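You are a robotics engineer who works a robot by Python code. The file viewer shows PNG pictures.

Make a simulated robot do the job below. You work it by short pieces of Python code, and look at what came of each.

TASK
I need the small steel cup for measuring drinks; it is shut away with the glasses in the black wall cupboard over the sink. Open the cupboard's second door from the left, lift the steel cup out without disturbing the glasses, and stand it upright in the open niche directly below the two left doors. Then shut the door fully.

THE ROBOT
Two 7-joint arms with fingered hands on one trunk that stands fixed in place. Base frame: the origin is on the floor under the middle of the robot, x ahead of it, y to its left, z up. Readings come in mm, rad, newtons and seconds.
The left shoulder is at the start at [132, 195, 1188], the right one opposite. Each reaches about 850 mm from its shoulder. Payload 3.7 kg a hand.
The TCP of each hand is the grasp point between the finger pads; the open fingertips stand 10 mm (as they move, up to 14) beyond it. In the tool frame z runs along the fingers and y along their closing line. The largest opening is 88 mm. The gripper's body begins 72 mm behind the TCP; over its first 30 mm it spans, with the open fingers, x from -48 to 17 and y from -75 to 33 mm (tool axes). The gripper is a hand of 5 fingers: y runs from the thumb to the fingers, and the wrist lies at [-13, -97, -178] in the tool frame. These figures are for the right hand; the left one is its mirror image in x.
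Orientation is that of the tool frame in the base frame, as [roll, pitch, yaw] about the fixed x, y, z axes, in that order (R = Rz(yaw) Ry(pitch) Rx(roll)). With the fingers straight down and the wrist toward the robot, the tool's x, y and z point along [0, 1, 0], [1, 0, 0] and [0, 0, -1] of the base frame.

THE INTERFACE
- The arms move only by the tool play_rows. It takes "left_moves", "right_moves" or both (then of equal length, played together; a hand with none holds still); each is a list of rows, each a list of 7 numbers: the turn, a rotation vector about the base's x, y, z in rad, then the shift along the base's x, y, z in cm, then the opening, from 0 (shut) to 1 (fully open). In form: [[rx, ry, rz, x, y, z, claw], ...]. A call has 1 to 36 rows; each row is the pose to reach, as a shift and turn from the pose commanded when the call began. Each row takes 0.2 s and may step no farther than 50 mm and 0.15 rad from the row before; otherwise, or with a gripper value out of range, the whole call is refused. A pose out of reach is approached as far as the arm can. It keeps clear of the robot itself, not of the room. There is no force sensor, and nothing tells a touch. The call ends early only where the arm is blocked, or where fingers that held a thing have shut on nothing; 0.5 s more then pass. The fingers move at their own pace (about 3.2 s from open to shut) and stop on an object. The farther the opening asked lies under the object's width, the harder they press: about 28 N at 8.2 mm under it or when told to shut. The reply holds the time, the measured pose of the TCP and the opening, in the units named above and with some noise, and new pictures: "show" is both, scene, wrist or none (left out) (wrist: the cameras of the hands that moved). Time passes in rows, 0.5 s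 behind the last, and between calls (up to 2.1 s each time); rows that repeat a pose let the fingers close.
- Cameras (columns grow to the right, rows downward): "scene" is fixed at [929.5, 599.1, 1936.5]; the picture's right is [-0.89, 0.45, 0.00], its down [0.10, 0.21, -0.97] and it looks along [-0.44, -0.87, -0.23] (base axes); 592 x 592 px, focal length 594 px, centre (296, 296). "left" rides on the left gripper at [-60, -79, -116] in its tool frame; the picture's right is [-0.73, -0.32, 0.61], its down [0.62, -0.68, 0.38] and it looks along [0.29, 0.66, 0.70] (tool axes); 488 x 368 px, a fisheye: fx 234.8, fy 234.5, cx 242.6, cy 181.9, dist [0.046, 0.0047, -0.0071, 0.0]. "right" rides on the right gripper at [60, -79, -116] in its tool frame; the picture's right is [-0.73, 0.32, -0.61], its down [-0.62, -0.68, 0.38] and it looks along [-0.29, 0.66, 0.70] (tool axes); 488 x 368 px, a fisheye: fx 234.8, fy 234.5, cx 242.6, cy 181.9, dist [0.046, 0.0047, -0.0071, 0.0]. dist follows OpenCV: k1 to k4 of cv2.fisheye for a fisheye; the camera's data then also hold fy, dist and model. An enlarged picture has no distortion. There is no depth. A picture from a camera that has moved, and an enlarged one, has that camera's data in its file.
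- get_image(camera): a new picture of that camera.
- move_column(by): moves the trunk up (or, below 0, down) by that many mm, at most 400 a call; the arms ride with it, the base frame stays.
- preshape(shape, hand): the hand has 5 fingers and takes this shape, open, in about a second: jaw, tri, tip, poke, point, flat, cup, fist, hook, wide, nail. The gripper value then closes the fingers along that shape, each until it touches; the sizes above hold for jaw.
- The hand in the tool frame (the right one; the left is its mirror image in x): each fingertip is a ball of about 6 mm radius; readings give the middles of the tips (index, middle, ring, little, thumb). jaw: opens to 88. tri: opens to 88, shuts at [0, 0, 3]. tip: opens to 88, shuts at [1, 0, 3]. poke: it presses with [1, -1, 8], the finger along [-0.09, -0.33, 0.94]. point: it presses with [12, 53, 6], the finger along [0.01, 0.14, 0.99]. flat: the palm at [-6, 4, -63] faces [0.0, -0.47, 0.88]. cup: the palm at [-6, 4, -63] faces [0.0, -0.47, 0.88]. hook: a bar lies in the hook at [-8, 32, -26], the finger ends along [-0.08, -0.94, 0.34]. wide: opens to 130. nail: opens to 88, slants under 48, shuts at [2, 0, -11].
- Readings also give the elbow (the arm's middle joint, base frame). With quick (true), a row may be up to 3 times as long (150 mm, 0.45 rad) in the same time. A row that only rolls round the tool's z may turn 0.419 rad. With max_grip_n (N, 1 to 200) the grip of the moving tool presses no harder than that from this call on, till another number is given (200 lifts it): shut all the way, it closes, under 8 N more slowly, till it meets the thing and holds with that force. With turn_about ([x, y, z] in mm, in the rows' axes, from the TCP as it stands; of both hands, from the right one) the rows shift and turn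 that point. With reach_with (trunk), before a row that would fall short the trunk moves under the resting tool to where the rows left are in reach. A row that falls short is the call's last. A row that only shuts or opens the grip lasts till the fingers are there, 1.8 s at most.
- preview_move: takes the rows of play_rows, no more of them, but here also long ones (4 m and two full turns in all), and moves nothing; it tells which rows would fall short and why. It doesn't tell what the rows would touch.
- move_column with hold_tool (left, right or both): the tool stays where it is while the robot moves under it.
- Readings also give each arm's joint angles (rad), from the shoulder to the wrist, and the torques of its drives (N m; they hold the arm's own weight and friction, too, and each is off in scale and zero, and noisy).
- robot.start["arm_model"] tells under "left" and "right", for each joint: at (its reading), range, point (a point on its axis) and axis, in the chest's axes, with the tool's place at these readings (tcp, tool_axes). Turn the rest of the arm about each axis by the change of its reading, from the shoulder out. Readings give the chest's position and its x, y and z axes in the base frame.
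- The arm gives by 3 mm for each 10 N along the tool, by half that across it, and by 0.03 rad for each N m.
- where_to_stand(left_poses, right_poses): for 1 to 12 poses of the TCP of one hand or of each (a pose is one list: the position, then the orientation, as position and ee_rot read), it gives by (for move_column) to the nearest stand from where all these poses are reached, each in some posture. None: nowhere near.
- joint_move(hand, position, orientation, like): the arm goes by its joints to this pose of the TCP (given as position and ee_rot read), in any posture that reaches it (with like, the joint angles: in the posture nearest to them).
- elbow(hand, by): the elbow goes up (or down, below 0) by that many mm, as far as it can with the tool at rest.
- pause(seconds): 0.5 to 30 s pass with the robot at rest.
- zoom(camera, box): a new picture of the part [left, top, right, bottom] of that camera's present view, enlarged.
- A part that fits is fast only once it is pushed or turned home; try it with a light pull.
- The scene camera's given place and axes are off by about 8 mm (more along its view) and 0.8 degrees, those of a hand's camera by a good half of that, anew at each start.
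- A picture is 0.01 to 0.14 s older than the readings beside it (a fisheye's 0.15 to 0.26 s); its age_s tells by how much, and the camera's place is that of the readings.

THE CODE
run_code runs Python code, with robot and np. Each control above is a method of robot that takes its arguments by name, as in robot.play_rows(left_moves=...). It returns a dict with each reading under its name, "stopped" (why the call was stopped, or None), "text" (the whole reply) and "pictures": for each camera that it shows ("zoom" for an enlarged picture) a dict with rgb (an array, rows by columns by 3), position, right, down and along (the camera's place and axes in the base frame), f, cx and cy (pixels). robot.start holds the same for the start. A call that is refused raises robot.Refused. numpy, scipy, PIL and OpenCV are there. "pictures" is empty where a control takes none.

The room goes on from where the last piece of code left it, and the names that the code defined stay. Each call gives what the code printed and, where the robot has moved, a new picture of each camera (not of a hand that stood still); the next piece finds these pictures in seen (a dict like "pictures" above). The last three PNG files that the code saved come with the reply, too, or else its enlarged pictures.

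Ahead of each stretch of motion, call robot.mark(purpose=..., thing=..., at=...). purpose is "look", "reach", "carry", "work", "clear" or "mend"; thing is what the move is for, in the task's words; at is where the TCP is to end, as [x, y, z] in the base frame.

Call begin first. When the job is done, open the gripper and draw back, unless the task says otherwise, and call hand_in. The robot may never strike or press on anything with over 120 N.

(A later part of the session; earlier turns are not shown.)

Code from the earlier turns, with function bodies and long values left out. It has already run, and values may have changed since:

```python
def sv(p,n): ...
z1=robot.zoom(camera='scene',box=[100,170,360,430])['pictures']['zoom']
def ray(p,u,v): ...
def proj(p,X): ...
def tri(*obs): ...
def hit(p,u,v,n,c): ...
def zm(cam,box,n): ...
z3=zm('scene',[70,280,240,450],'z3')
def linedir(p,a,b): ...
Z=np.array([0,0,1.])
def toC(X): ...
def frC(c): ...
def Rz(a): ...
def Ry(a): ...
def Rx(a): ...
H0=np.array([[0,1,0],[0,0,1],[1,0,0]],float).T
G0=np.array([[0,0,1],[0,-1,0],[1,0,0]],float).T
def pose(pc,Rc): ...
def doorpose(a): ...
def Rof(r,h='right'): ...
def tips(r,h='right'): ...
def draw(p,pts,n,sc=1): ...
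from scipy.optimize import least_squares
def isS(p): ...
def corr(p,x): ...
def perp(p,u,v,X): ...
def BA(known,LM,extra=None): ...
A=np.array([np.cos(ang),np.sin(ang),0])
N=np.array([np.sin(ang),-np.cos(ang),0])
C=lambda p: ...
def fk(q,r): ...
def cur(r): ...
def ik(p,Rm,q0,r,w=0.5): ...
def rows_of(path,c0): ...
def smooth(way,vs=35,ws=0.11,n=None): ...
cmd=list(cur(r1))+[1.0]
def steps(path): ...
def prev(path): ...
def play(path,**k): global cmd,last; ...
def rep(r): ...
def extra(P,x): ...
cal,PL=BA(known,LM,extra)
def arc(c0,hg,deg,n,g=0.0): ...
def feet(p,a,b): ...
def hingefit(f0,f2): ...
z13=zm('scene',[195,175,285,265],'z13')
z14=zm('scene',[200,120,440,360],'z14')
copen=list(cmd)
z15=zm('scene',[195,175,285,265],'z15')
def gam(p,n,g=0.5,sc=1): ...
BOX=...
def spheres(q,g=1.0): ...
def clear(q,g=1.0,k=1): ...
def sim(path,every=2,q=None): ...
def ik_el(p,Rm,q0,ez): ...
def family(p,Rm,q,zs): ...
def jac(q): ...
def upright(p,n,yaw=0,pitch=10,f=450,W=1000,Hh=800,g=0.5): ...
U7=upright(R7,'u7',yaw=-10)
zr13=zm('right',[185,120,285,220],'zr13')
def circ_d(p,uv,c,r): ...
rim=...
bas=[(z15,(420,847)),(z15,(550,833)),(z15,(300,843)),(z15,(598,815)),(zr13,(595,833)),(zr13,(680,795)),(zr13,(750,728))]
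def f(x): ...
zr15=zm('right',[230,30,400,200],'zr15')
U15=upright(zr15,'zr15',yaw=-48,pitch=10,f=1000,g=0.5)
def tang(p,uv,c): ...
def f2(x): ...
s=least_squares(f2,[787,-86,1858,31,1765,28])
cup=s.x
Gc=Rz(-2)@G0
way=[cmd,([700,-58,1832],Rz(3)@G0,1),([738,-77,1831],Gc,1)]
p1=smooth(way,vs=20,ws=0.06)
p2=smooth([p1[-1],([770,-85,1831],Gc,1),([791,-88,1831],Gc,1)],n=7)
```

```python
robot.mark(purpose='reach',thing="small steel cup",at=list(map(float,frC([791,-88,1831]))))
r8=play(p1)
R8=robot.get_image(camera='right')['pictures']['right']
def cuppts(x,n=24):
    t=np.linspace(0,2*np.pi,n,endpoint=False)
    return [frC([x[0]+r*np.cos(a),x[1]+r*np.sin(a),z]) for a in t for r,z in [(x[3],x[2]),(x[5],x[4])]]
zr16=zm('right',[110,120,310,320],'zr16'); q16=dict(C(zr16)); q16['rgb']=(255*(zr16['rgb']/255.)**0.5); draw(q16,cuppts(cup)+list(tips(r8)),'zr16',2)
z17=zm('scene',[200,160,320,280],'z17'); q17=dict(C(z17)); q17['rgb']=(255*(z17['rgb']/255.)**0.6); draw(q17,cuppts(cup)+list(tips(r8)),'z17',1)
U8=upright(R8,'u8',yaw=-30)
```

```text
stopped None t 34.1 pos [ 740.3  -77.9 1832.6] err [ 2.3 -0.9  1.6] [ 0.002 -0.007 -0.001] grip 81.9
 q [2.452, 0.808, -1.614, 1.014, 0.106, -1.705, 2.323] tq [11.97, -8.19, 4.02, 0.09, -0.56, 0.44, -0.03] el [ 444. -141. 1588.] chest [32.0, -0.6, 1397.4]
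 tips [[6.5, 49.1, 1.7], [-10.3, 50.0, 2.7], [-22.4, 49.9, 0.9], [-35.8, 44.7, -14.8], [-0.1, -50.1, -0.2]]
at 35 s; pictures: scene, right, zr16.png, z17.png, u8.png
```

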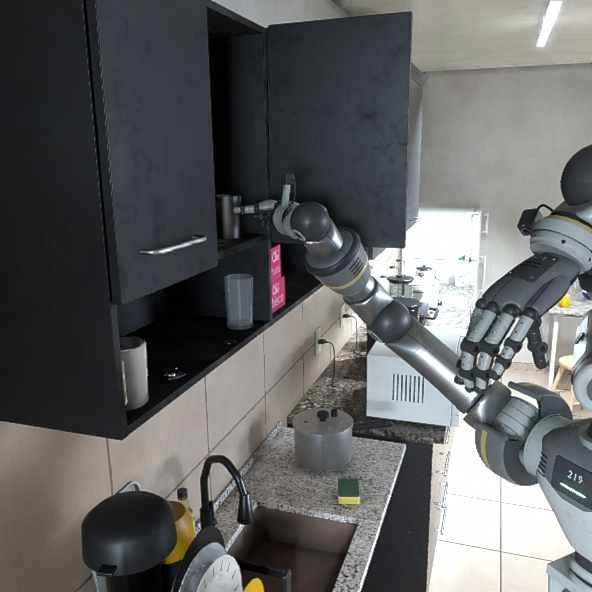

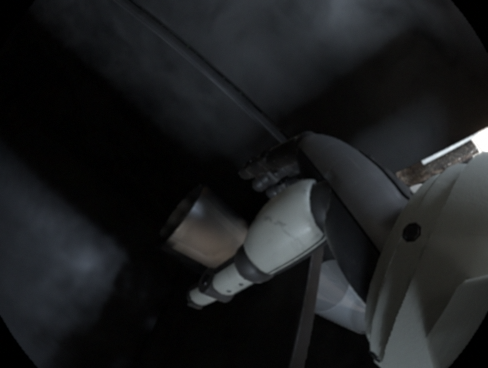

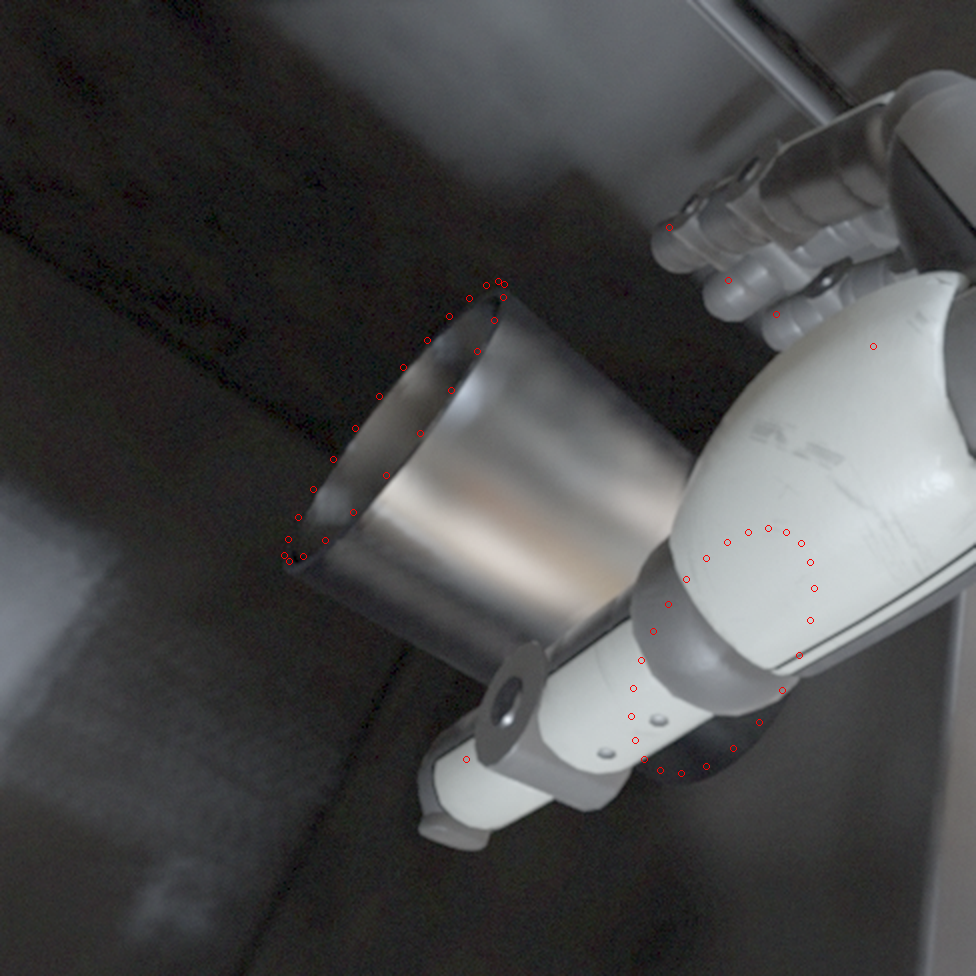

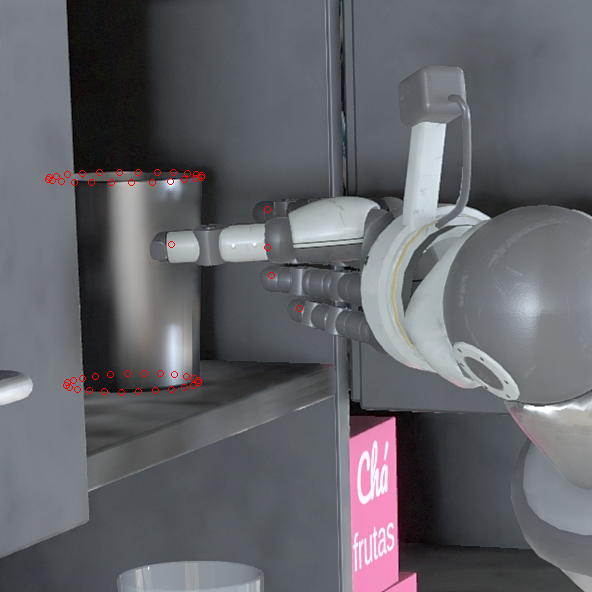

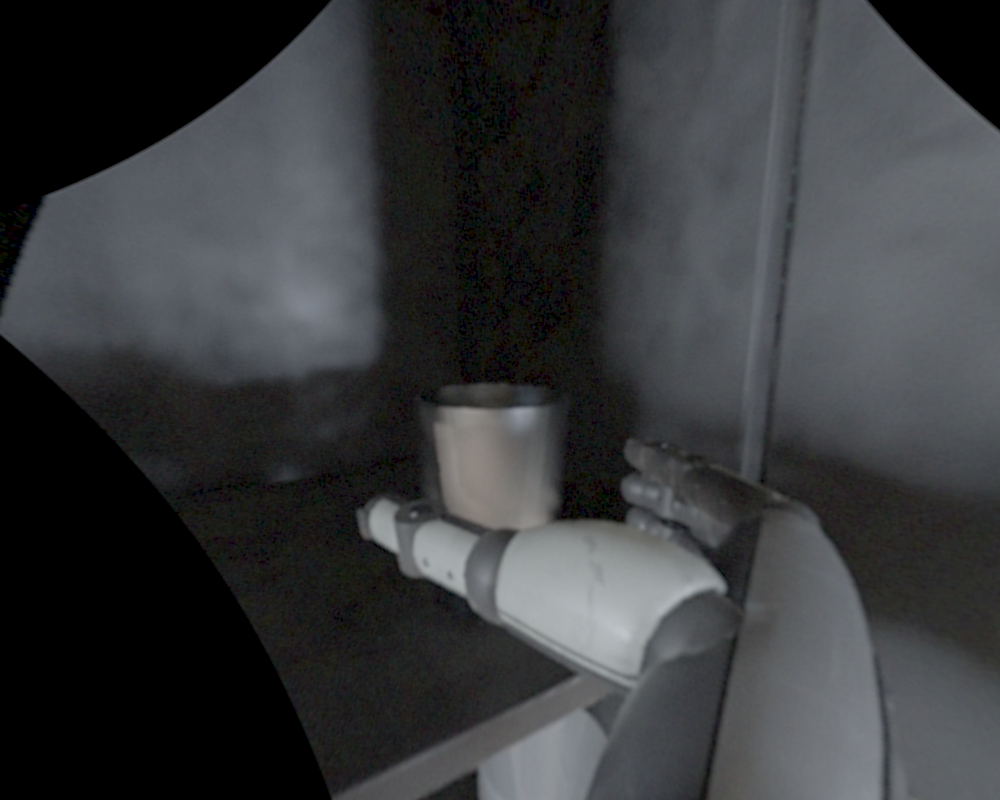

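```python
gpos=np.array([790,-87,1829.5])
p2=smooth([cmd,([770,-84.5,1830],Gc,1),(gpos,Gc,1)],n=6)
r9=play(p2+[(gpos,Gc,0.5)],max_grip_n=14)
def look(r,n1,n2,x,sbox=[200,160,320,280]):
    a=zm('right',[110,120,310,320],n1); q_=dict(C(a)); q_['rgb']=(255*(a['rgb']/255.)**0.5); draw(q_,cuppts(x)+list(tips(r)),n1,2)
    b=zm('scene',sbox,n2); q_=dict(C(b)); q_['rgb']=(255*(b['rgb']/255.)**0.6); draw(q_,cuppts(x)+list(tips(r)),n2,1)
    return a,b
zr17,z18=look(r9,'zr17','z18',cup)
```

```text
stopped None t 40.0 pos [ 790.1  -88.5 1829.6] err [ 0.1 -1.5  0.1] [ 0.002 -0.007 -0.001] grip 55.2
 q [2.416, 0.728, -1.635, 0.728, 0.119, -1.496, 2.347] tq [13.1, -7.76, 3.18, 0.47, -0.45, 0.28, -0.08] el [ 445. -117. 1594.] chest [32.2, -0.2, 1397.9]
 tips [[5.6, 35.6, 2.5], [-10.0, 35.1, 3.3], [-21.9, 35.1, 0.1], [-35.7, 33.1, -10.3], [1.1, -33.0, 2.9]]
at 40 s; pictures: scene, right, zr17.png, z18.png
```

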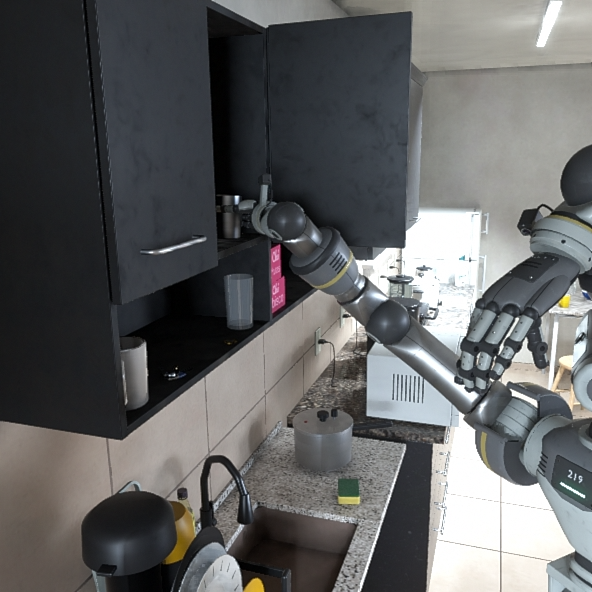

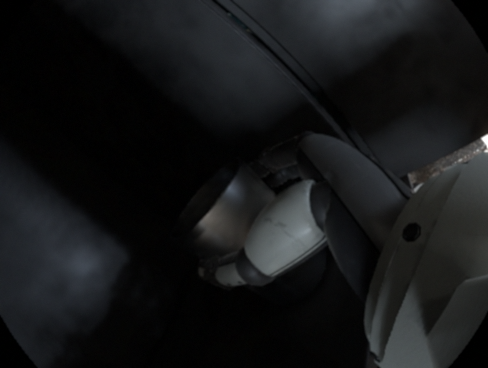

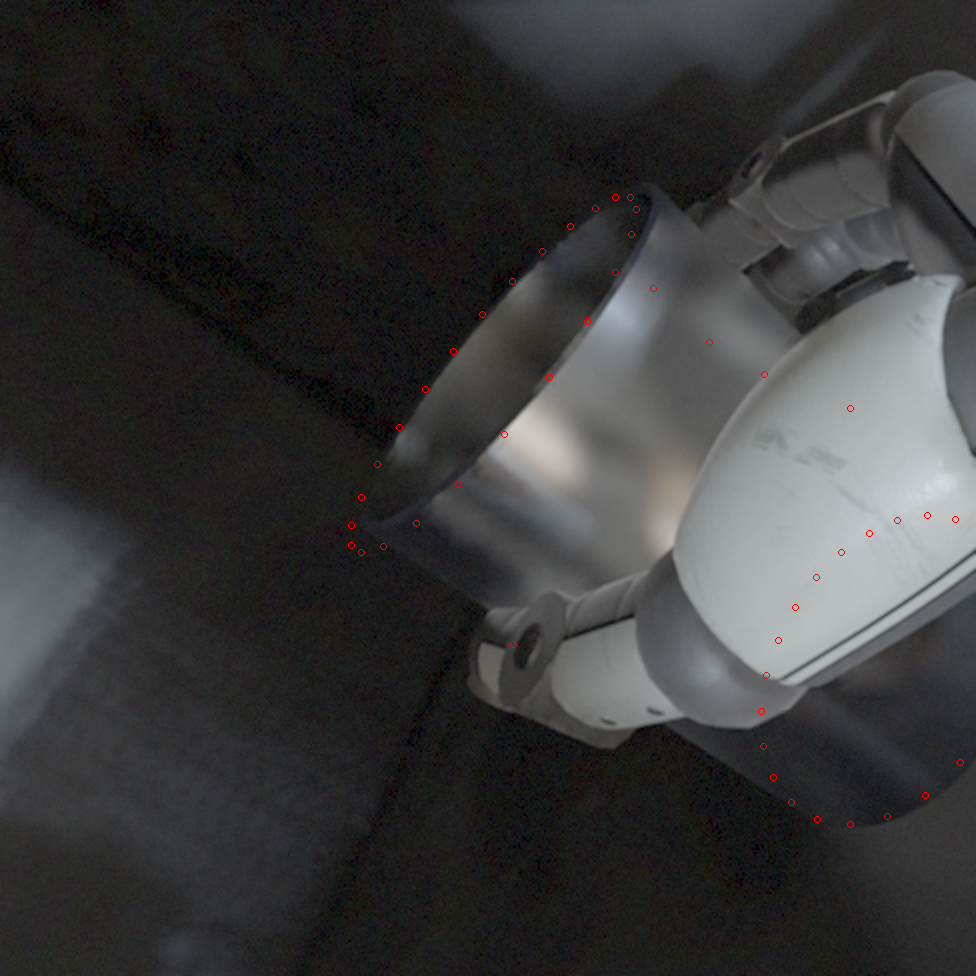

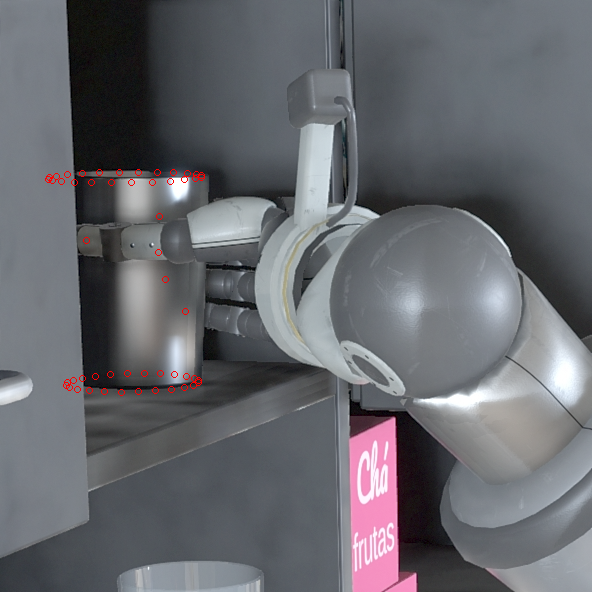

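```python
print('ring',toC(PL['ring']),'keys',[toC(hit(C(z3),u,v,Z,1562)).round() for u,v in [(360,330),(425,309),(312,300),(350,347),(370,298)]],'glass',toC(hit(C(z1),319,352,Z,1560)))
print('floor front',toC(hit(C(z3),200,514,N,726.5)),toC(hit(C(z3),590,222,N,727)),toC(hit(C(z14),172,496,N,727.5)), 'shelf',toC(hit(C(z13),476,388,N,727.5)),toC(hit(C(z13),150,512,N,727)))
g=0.5; Gp=Rz(18)@G0
way=[cmd,([786,-85,1844],Gc,g),([730,-68,1846],Gc,g),([668,-38,1838],Rz(5)@G0,g),([645,10,1755],Rz(13)@G0,g),([650,60,1668],Gp,g),([690,80,1646],Gp,g)]
p3=smooth(way,vs=20,ws=0.06)
p4=smooth([p3[-1],([785,85,1640],Gp,g),([790,85,1624],Gp,g)],vs=20)
q=sim(p3+p4,2); prev(p3+p4)
```

```text
ring [ 748.184    1.126 1560.57 ] keys [array([ 764.,  209., 1562.]), array([ 747.,  171., 1562.]), array([ 811.,  177., 1562.]), array([ 757.,  231., 1562.]), array([ 783.,  165., 1562.])] glass [ 781.812 -123.935 1560.   ]
floor front [ 726.5    405.363 1557.344] [ 727.       3.656 1559.052] [ 727.5   -172.588 1559.515] shelf [ 727.5   -168.709 1765.36 ] [ 727.      87.22  1763.254]
0 [ 789.  -86. 1838.] [ 2.42  0.69 -1.63  0.67  0.12 -1.47  2.33] 0.0 el [ 439. -105. 1603.] [(18, 'kn', 'door')]
2 [ 768.  -79. 1845.] [ 2.45  0.71 -1.63  0.76  0.12 -1.55  2.31] 0.0 el [ 437. -113. 1605.] [(22, 'kn', 'door')]
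4 [ 726.  -66. 1846.] [ 2.48  0.76 -1.63  0.99  0.12 -1.73  2.3 ] 0.0 el [ 437. -133. 1602.] [(35, 'kn', 'door')]
6 [ 685.  -50. 1842.] [ 2.51  0.81 -1.6   1.2   0.16 -1.85  2.29] 0.0 el [ 438. -151. 1598.] [(43, 'fore0.6', 'door')]
8 [ 663.  -32. 1833.] [ 2.51  0.84 -1.57  1.34  0.21 -1.91  2.3 ] 0.0 el [ 440. -160. 1593.] [(45, 'fore0.6', 'door')]
10 [ 651.  -13. 1801.] [ 2.46  0.9  -1.55  1.51  0.25 -1.97  2.36] 0.0 el [ 449. -171. 1576.] [(60, 'fore0.6', 'door')]
12 [ 645.    7. 1761.] [ 2.47  0.96 -1.63  1.67  0.33 -2.01  2.49] 0.0 el [ 452. -185. 1564.] [(63, 'tip', 'shelf')]
14 [ 645.   27. 1725.] [ 2.47  0.99 -1.72  1.77  0.39 -2.01  2.61] 0.0 el [ 455. -192. 1556.] [(64, 'tip', 'shelf')]
16 [ 647.   47. 1688.] [ 2.42  1.01 -1.75  1.85  0.41 -2.01  2.71] 0.0 el [ 461. -193. 1545.] [(79, 'tip', 'shelf')]
18 [ 653.   65. 1662.] [ 2.38  1.01 -1.78  1.88  0.4  -2.01  2.79] 0.0 el [ 466. -186. 1539.] [(91, 'tip', 'floor')]
20 [ 683.   78. 1648.] [ 2.33  0.99 -1.81  1.8   0.37 -1.93  2.83] 0.0 el [ 471. -176. 1533.] [(60, 'tip', 'floor')]
22 [ 700.   81. 1646.] [ 2.31  0.98 -1.81  1.75  0.36 -1.88  2.83] 0.0 el [ 473. -172. 1532.] [(49, 'tip', 'floor')]
24 [ 741.   83. 1645.] [ 2.27  0.96 -1.83  1.6   0.34 -1.76  2.83] 0.0 el [ 476. -163. 1529.] [(39, 'fi', 'floor')]
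26 [ 774.   85. 1643.] [ 2.24  0.94 -1.84  1.48  0.33 -1.66  2.83] 0.0 el [ 479. -153. 1527.] [(35, 'kn', 'floor')]
28 [ 789.   85. 1631.] [ 2.21  0.94 -1.85  1.44  0.32 -1.62  2.85] 0.0 el [ 481. -150. 1522.] [(23, 'kn', 'floor')]
29 [ 790.   85. 1624.] [ 2.2   0.95 -1.85  1.45  0.32 -1.62  2.87] 0.0 el [ 482. -151. 1519.] [(16, 'kn', 'floor')]
(30, np.float64(23.206700054621205), 0.04320427102846664)
every row is in reach
right fingertips at the last pose, as now bent (base frame): [[605.0, -532.0, 1629.0], [605.0, -532.0, 1614.0], [603.0, -530.0, 1601.0], [595.0, -524.0, 1588.0], [636.0, -471.0, 1625.0]]
at 40 s; pictures: scene
```

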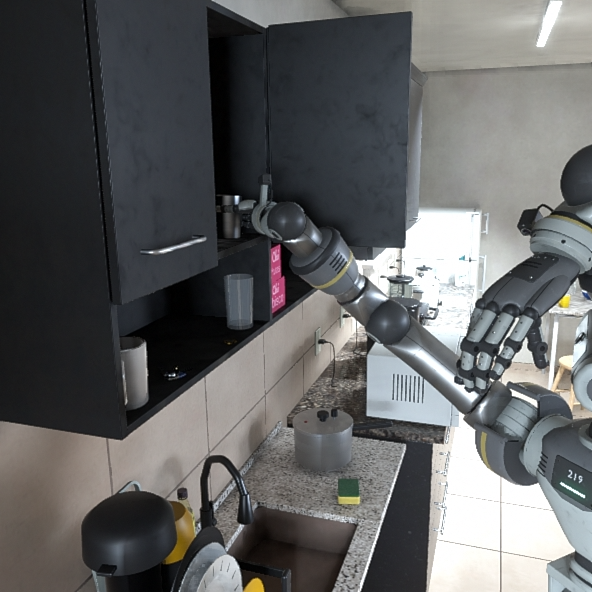

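```python
robot.mark(purpose='carry',thing="small steel cup",at=list(map(float,frC([790,85,1624]))))
r10=play(smooth([cmd,([788,-86,1840],Gc,g),([772,-80,1845],Gc,g)],n=5))
cu=cup.copy(); d=cur(r10)[0]-cur(r9)[0]; cu[:3]+=d; cu[4]+=d[2]
zr18,z19=look(r10,'zr18','z19',cu)
```

```text
stopped None t 41.4 pos [ 772.   -81.2 1845.7] err [ 0.  -1.2  0.7] [ 0.002 -0.007 -0.001] grip 55.1
 q [2.438, 0.703, -1.62, 0.74, 0.112, -1.534, 2.318] tq [13.52, -8.73, 3.36, 0.89, -0.67, 0.53, -0.06] el [ 437. -110. 1604.] chest [32.1, -0.5, 1397.9]
 tips [[4.7, 36.0, 3.0], [-9.2, 35.3, 3.1], [-21.9, 35.1, 0.1], [-36.2, 33.1, -10.7], [-1.9, -33.4, 2.3]]
at 41 s; pictures: scene, right, zr18.png, z19.png
```

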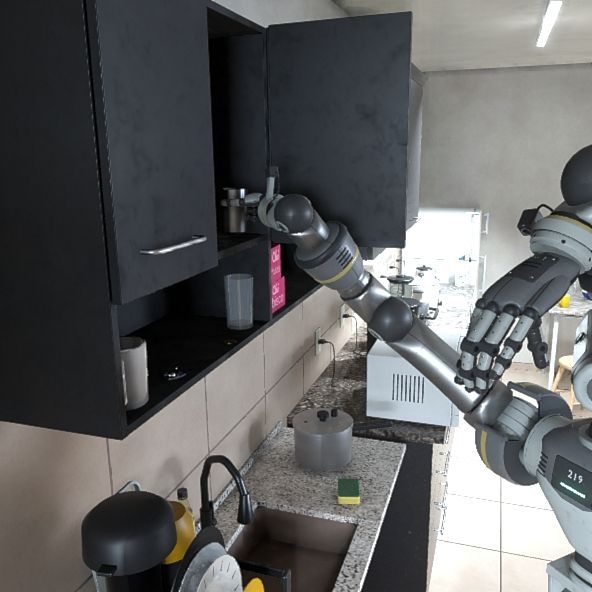

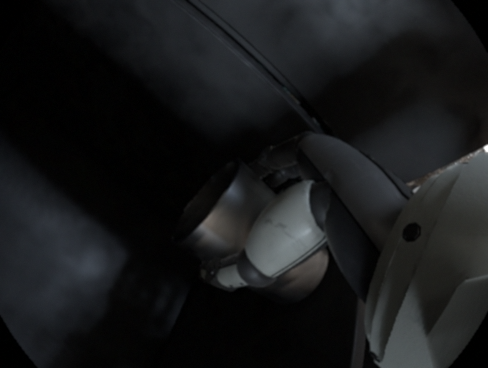

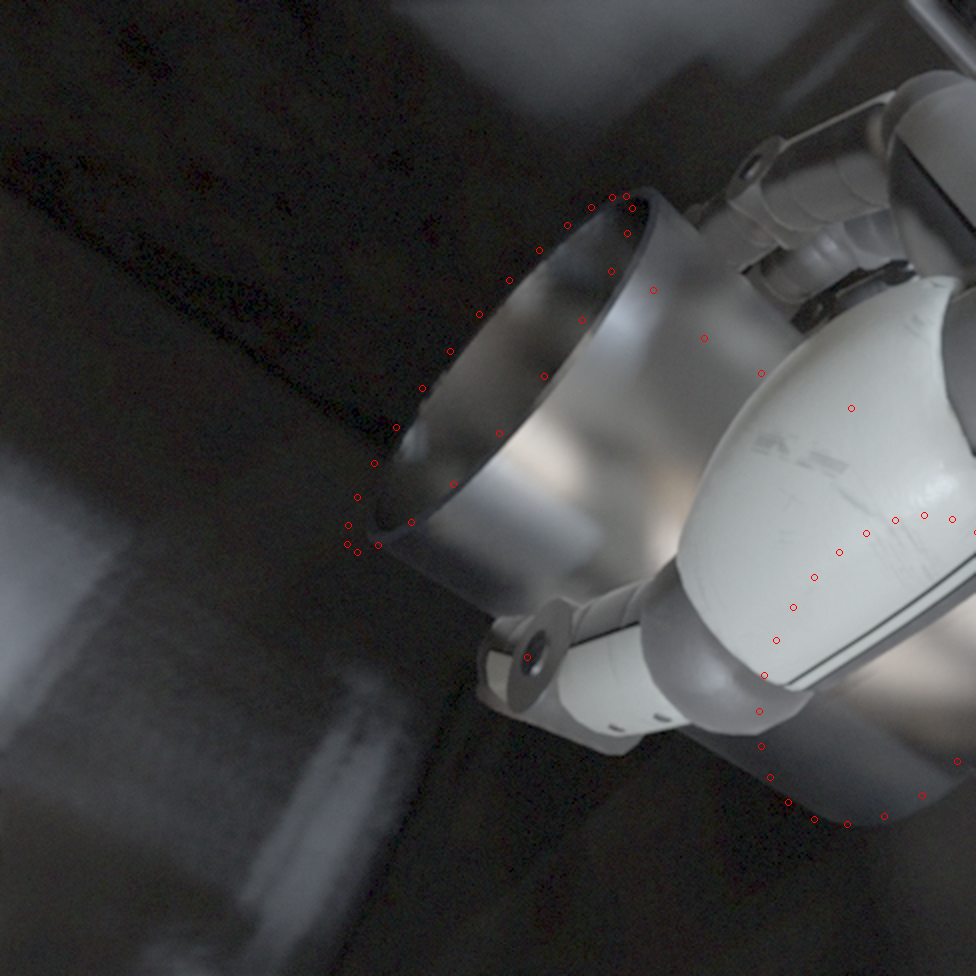

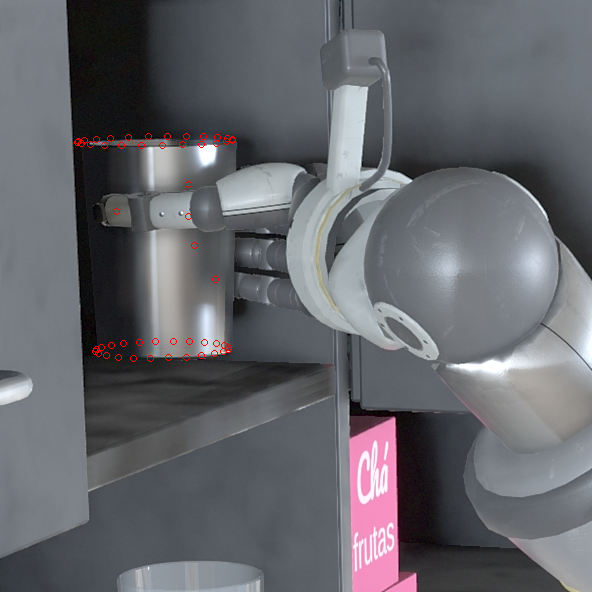

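```python
Gp=Rz(25)@G0
way=[cmd,([730,-66,1846],Rz(1)@G0,g),([672,-36,1838],Rz(9)@G0,g),([652,10,1755],Rz(20)@G0,g),([660,60,1670],Gp,g),([715,82,1646],Gp,g)]
p3=smooth(way,vs=20,ws=0.06)
q=sim(p3,3); prev(p3)
r11=play(p3)
cu=cup.copy(); d=cur(r11)[0]-cur(r9)[0]; cu[:3]+=d; cu[4]+=d[2]
zr19,z20=look(r11,'zr19','z20',cu,[160,250,300,390])
U11=upright(robot.get_image(camera='right')['pictures']['right'],'u11',yaw=-10,pitch=20)
```

```text
0 [ 766.  -78. 1845.] [ 2.44  0.71 -1.62  0.78  0.12 -1.56  2.31] 0.0 el [ 438. -115. 1604.] [(23, 'kn', 'door')]
3 [ 716.  -60. 1846.] [ 2.49  0.8  -1.59  1.08  0.16 -1.74  2.28] 0.0 el [ 440. -146. 1597.] [(36, 'kn', 'door')]
6 [ 670.  -33. 1836.] [ 2.5   0.86 -1.54  1.34  0.24 -1.85  2.28] 0.0 el [ 442. -165. 1589.] [(40, 'fore0.6', 'door')]
9 [ 655.   -5. 1787.] [ 2.43  0.97 -1.5   1.6   0.32 -1.91  2.37] 0.0 el [ 455. -186. 1560.] [(54, 'tip', 'shelf')]
12 [ 653.   24. 1730.] [ 2.34  1.05 -1.5   1.79  0.36 -1.92  2.5 ] 0.0 el [ 466. -198. 1531.] [(53, 'tip', 'shelf')]
15 [ 658.   54. 1678.] [ 2.24  1.09 -1.52  1.89  0.36 -1.9   2.63] 0.0 el [ 474. -199. 1511.] [(76, 'tip', 'shelf')]
18 [ 692.   76. 1651.] [ 2.16  1.07 -1.56  1.82  0.32 -1.82  2.71] 0.0 el [ 481. -187. 1501.] [(55, 'tip', 'floor')]
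20 [ 715.   82. 1646.] [ 2.14  1.05 -1.57  1.75  0.3  -1.76  2.72] 0.0 el [ 483. -181. 1499.] [(42, 'tip', 'floor')]
(21, np.float64(22.736957731851852), 0.045137230770307187)
every row is in reach
right fingertips at the last pose, as now bent (base frame): [[554.0, -482.0, 1651.0], [554.0, -482.0, 1637.0], [551.0, -481.0, 1623.0], [542.0, -475.0, 1610.0], [577.0, -418.0, 1645.0]]
stopped None t 46.2 pos [ 713.2   82.4 1645.6] err [-1.8  0.4 -0.4] [-0.004  0.001 -0.003] grip 55.2
 q [2.161, 1.052, -1.606, 1.751, 0.311, -1.756, 2.728] tq [13.63, -4.96, 7.14, -1.19, -0.74, 0.2, -0.09] el [ 485. -179. 1502.] chest [31.9, -0.3, 1397.7]
 tips [[4.7, 36.0, 3.0], [-9.5, 35.3, 3.7], [-21.9, 35.1, 0.1], [-37.3, 33.5, -10.5], [-0.5, -33.3, 1.5]]
at 46 s; pictures: scene, right, zr19.png, z20.png, u11.png
```

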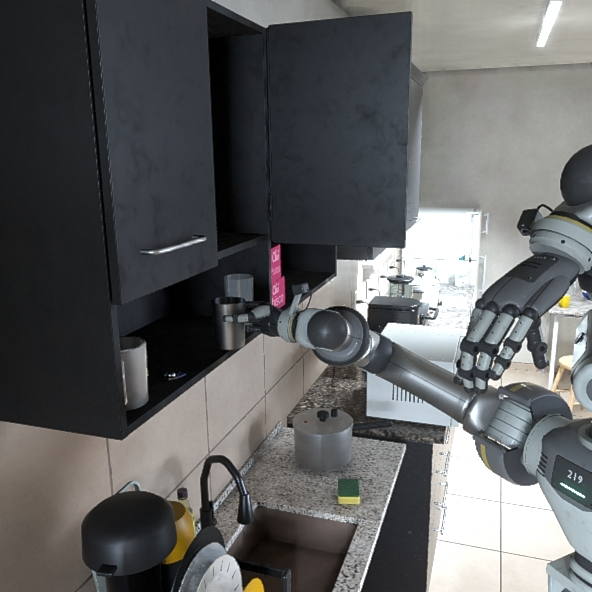

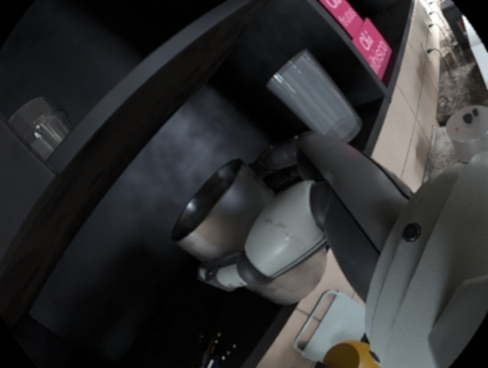

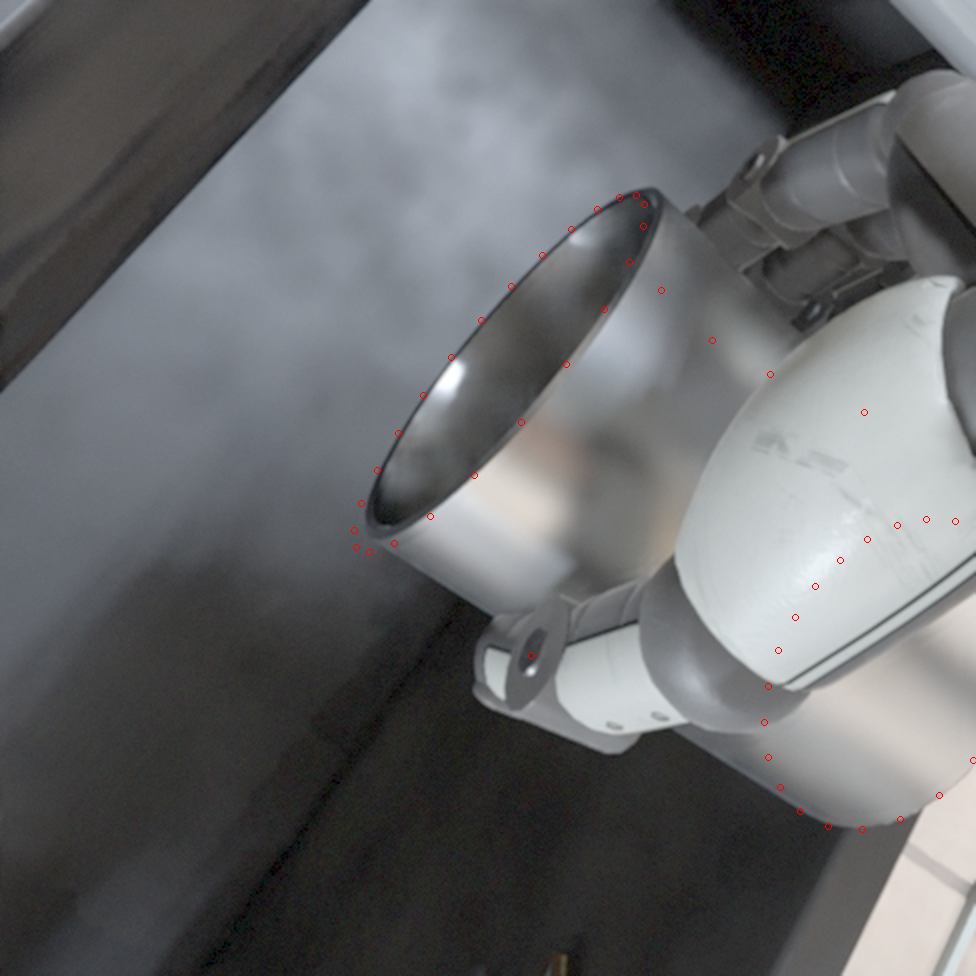

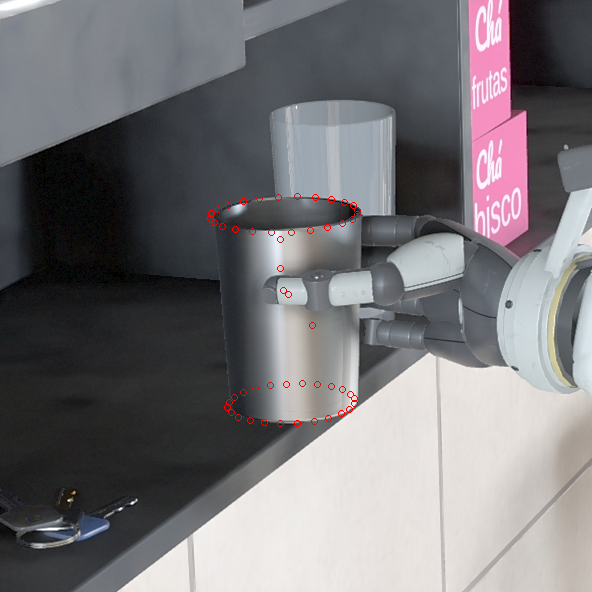

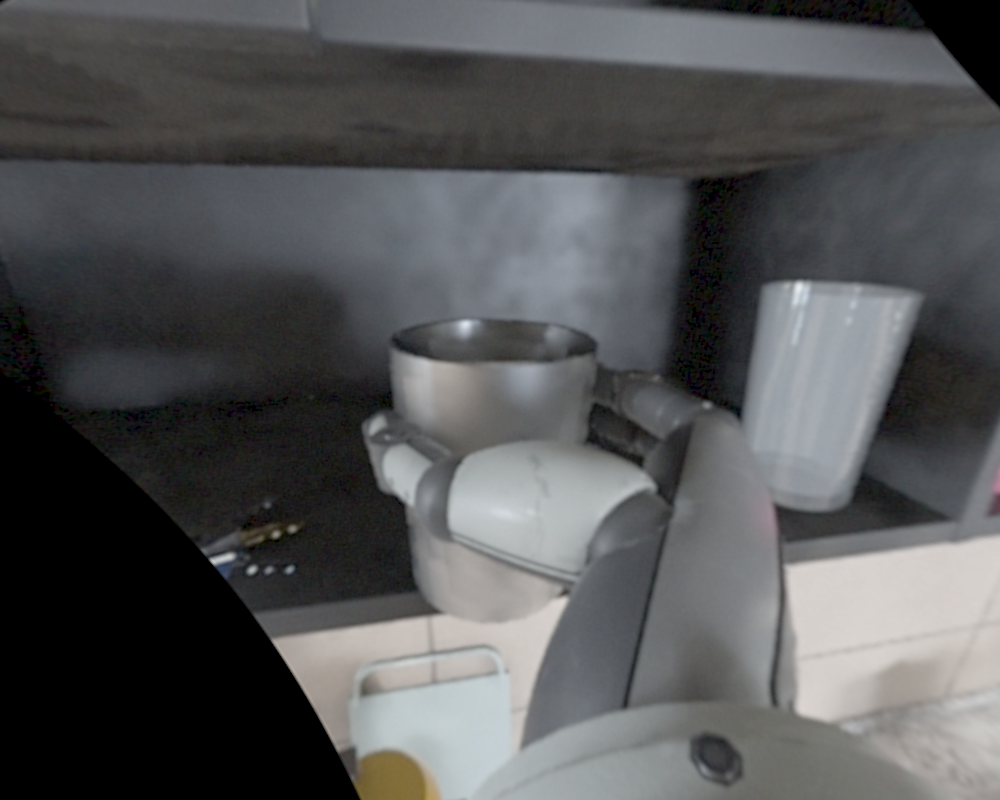

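```python
print([toC(hit(U11,u,v,N,727)) for u,v in [(258,612),(415,593),(790,541),(950,521)]])
print([toC(hit(C(z20),u,v,N,727)) for u,v in [(80,590),(245,458)]])
print('keys',[toC(hit(U11,u,v,Z,1561)) for u,v in [(303,526),(296,570)]])
print('cup base below TCP',cur(r9)[0][2]-1764.8)
```

```text
[array([ 727.   ,  174.124, 1559.716]), array([ 727.   ,  111.878, 1559.214]), array([ 727.   ,  -69.007, 1561.798]), array([ 727.   , -164.349, 1561.732])]
[array([ 727.   ,  254.946, 1556.926]), array([ 727.   ,  104.858, 1561.533])]
keys [array([ 782.403,  168.919, 1561.   ]), array([ 748.43 ,  164.453, 1561.   ])]
cup base below TCP 64.79999999999995
at 46 s; pictures: none, as the robot has not moved
```

```python
pp=np.array([800,85,1624.5])
p4=smooth([cmd,([785,85,1642],Gp,g),([800,85,1632],Gp,g)],vs=18)+[(np.array([800,85,z]),Gp,g) for z in (1629,1626.5,1624.5)]
r12=play(p4)
cu=cup.copy(); d=cur(r12)[0]-cur(r9)[0]; cu[:3]+=d; cu[4]+=d[2]
zr20,z21=look(r12,'zr20','z21',cu,[140,270,260,390])
```

```text
stopped None t 48.5 pos [ 799.9   84.5 1624.7] err [-0.1 -0.5  0.2] [-0.003  0.002 -0.002] grip 55.2
 q [2.073, 1.014, -1.635, 1.47, 0.265, -1.494, 2.758] tq [13.92, -4.79, 6.97, -0.43, -0.59, 0.06, -0.04] el [ 487. -166. 1487.] chest [32.1, -0.4, 1397.5]
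 tips [[5.5, 34.8, 2.8], [-8.6, 35.3, 2.6], [-21.9, 35.1, 0.1], [-35.9, 33.1, -10.7], [-0.5, -33.3, 1.5]]
at 48 s; pictures: scene, right, zr20.png, z21.png
```

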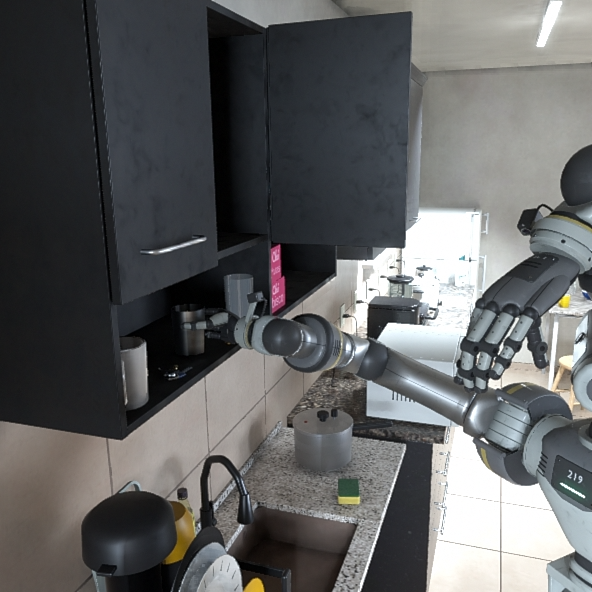

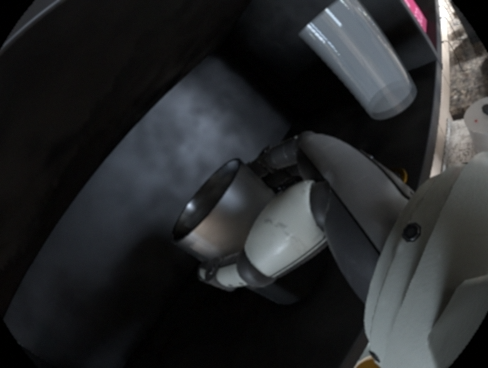

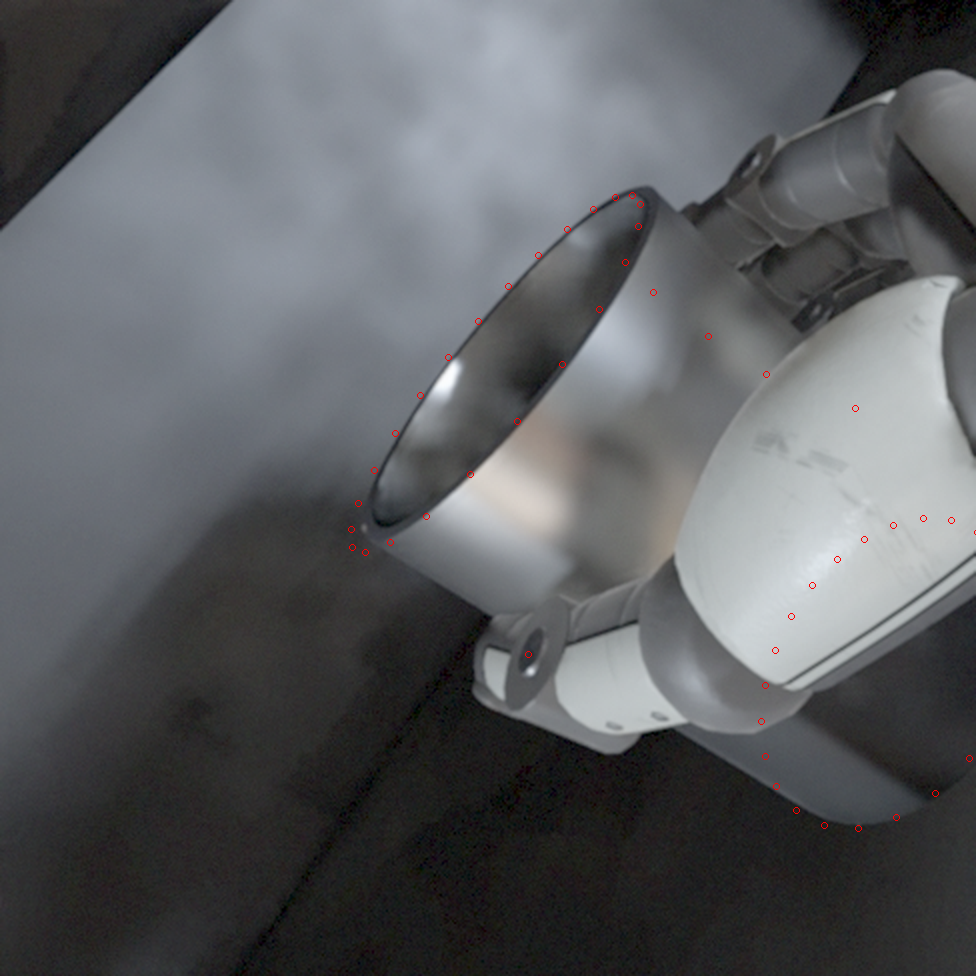

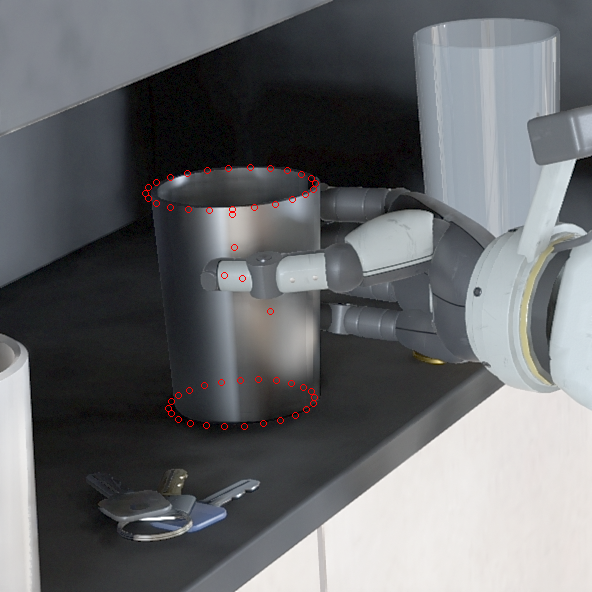

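```python
robot.mark(purpose='clear',thing="small steel cup",at=list(map(float,frC(pp-75*Gp[:,2]))))
r13=play([(pp,Gp,1.0)])
zr21,z22=look(r13,'zr21','z22',cu,[140,270,260,390])
Rc=copen[1]; zt=Rc[:,2]
way=[cmd,(pp-70*Gp[:,2]+[0,0,8],Gp,1),([665,20,1645],Rz(32)@Rx(72)@H0,0.95),([605,-45,1662],Rz(47)@Rx(36)@H0,0.8),([585,-160,1660],Rz(63)@Rx(10)@H0,0.6),([555,-240,1715],Rz(78)@Rx(3)@H0,0.5),(copen[0]-58*zt,Rc,0.5)]
p5=smooth(way,vs=28); q=sim(p5,2); prev(p5)
```

```text
stopped None t 50.0 pos [ 799.9   84.3 1624.3] err [-0.1 -0.7 -0.2] [-0.001  0.004 -0.005] grip 88.0
 q [2.073, 1.016, -1.635, 1.47, 0.265, -1.496, 2.758] tq [14.87, -5.33, 7.07, -0.27, -0.71, 0.21, -0.08] el [ 487. -166. 1487.] chest [32.0, -0.3, 1397.5]
 tips [[5.7, 48.8, 2.3], [-10.1, 49.6, 3.0], [-23.0, 51.5, 0.4], [-36.3, 46.6, -15.2], [0.3, -50.8, 1.5]]
0 [ 791.   81. 1625.] [ 2.08  1.03 -1.63  1.52  0.27 -1.52  2.76] 0.0 el [ 488. -171. 1491.] [(17, 'kn', 'floor')]
2 [ 749.   61. 1631.] [ 2.13  1.11 -1.61  1.7   0.29 -1.64  2.73] 0.0 el [ 482. -198. 1487.] [(24, 'fi', 'floor')]
4 [ 698.   38. 1639.] [ 2.19  1.23 -1.61  1.93  0.28 -1.69  2.61] 0.0 el [ 471. -235. 1477.] [(41, 'tip', 'floor')]
6 [ 659.   16. 1646.] [ 2.25  1.39 -1.6   2.12  0.24 -1.56  2.38] 0.0 el [ 452. -279. 1453.] [(74, 'tip', 'floor')]
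8 [ 635.   -3. 1654.] [ 2.29  1.53 -1.58  2.22  0.23 -1.37  2.19] 0.0 el [ 433. -312. 1426.] [(86, 'tip', 'shelf')]
10 [ 617.  -23. 1660.] [ 2.31  1.67 -1.54  2.26  0.27 -1.11  1.99] 0.0 el [ 409. -340. 1396.] [(74, 'palm', 'door')]
12 [ 604.  -49. 1662.] [ 2.31  1.82 -1.49  2.25  0.38 -0.78  1.76] 0.0 el [ 379. -363. 1364.] [(54, 'kn', 'door')]
14 [ 596.  -93. 1661.] [ 2.1   1.98 -1.29  2.14  0.67 -0.33  1.43] 0.0 el [ 331. -393. 1352.] [(34, 'kn', 'door')]
16 [ 588. -146. 1660.] [ 1.64  2.17 -1.06  1.95  0.65  0.26  1.54] 0.0 el [ 263. -424. 1402.] [(35, 'fi', 'door')]
18 [ 575. -199. 1672.] [ 1.5   2.21 -1.01  1.72  0.57  0.68  1.72] 0.0 el [ 249. -426. 1426.] [(40, 'tip', 'door')]
20 [ 557. -239. 1710.] [ 1.37  2.18 -0.86  1.46  0.52  0.96  1.91] 0.0 el [ 262. -419. 1452.] [(51, 'tip', 'door')]
22 [ 537. -240. 1755.] [ 1.23  2.15 -0.67  1.35  0.52  1.03  2.01] 0.0 el [ 273. -411. 1476.] [(33, 'tip', 'handle')]
24 [ 519. -237. 1802.] [ 1.07  2.16 -0.48  1.25  0.54  1.06  2.09] 0.0 el [ 277. -401. 1506.] [(27, 'tip', 'handle')]
25 [ 515. -237. 1812.] [ 1.03  2.17 -0.45  1.23  0.55  1.06  2.11] 0.0 el [ 276. -398. 1512.] [(31, 'th', 'handle')]
(26, np.float64(33.176873666928685), 0.14349238173338338)
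every row is in reach
right fingertips at the last pose, as now bent (base frame): [[195.0, -527.0, 1861.0], [205.0, -538.0, 1862.0], [211.0, -549.0, 1863.0], [207.0, -569.0, 1859.0], [197.0, -531.0, 1761.0]]
at 50 s; pictures: scene, right, zr21.png, z22.png
```

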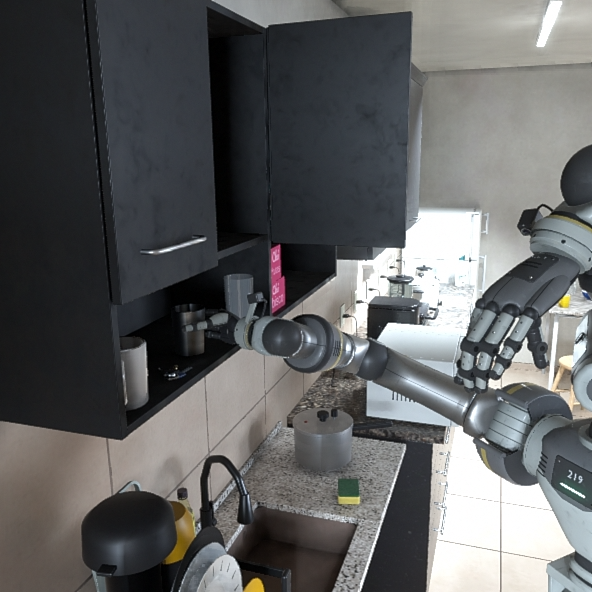

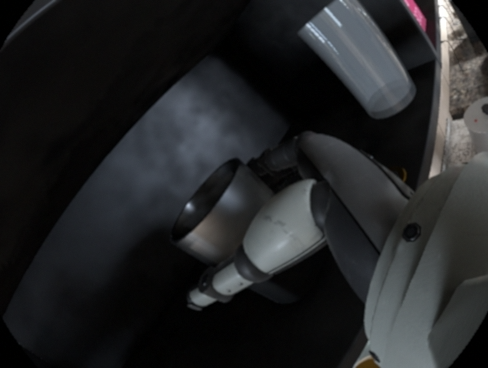

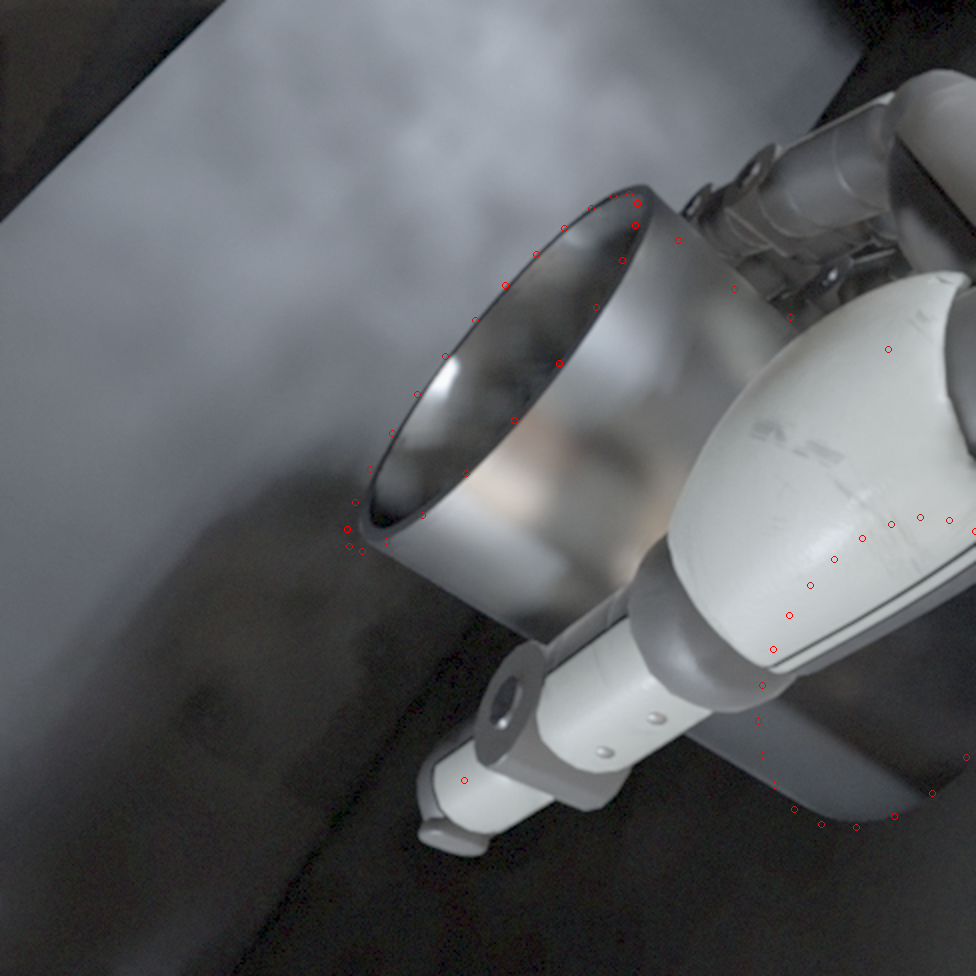

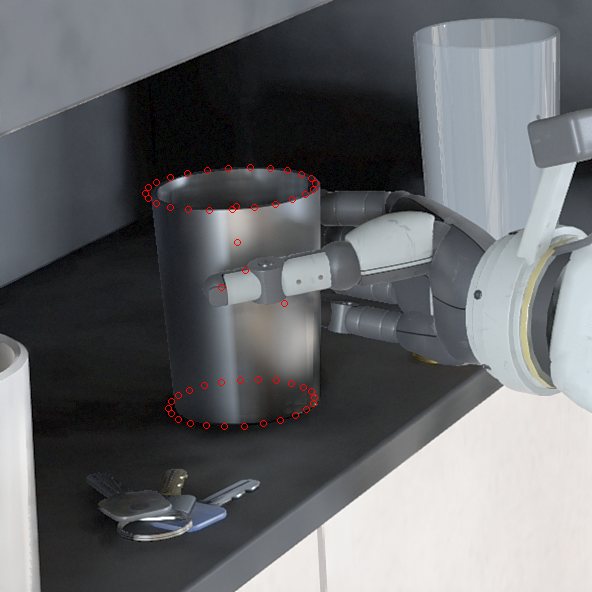

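```python
r14=play(smooth([cmd,(pp-75*Gp[:,2]+[0,0,8],Gp,1)],n=5))
way=[cmd,([665,20,1645],Rz(32)@Rx(72)@H0,0.95),([605,-45,1662],Rz(47)@Rx(36)@H0,0.8),([585,-160,1660],Rz(63)@Rx(10)@H0,0.6),([555,-240,1715],Rz(78)@Rx(3)@H0,0.5),(copen[0]-58*zt,Rc,0.5)]
p5=smooth(way,vs=28,ws=0.1); print(steps(p5))
t=robot.preview_move(right_moves=rows_of(p5,cmd))['text']; print(t)
if t.startswith('every row'):
    robot.mark(purpose='reach',thing="handle of the cupboard's second door",at=list(map(float,frC(copen[0]))))
    r15=play(p5)
    zr22=zm('right',[110,160,290,340],'zr22'); gam(zr22,'zr22',0.6)
    z23=zm('scene',[200,120,440,360],'z23')
```

```text
stopped None t 51.4 pos [ 731.1   52.9 1632.9] err [-0.9 -0.4  0.4] [-0.003  0.001 -0.002] grip 88.0
 q [2.149, 1.143, -1.607, 1.78, 0.298, -1.693, 2.719] tq [12.4, -6.1, 6.8, -1.39, -0.62, 0.21, -0.11] el [ 477. -208. 1486.] chest [32.1, -0.3, 1398.1]
 tips [[5.7, 48.8, 2.3], [-10.1, 49.6, 3.0], [-23.0, 51.5, 0.4], [-36.9, 48.4, -15.7], [0.3, -50.8, 1.5]]
(25, np.float64(33.17035629523358), 0.10886608543319093)
every row is in reach
right fingertips at the last pose, as now bent (base frame): [[195.0, -527.0, 1861.0], [205.0, -538.0, 1862.0], [211.0, -549.0, 1863.0], [207.0, -570.0, 1860.0], [197.0, -531.0, 1761.0]]
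stopped None t 57.1 pos [ 514.8 -234.9 1812.7] err [0.2 1.6 0.4] [-0.002  0.001 -0.001] grip 44.0
 q [0.935, 2.281, -0.552, 1.234, 0.775, 1.136, 1.991] tq [-3.18, 9.53, 5.75, -0.5, 0.59, -0.46, -0.05] el [ 257. -390. 1537.] chest [31.4, 0.1, 1399.3]
 tips [[4.5, 28.3, 4.5], [-10.0, 28.1, 2.1], [-22.7, 29.0, 0.4], [-36.6, 29.9, -9.7], [-0.4, -29.6, 2.8]]
at 57 s; pictures: scene, right, zr22.png, z23.png
```

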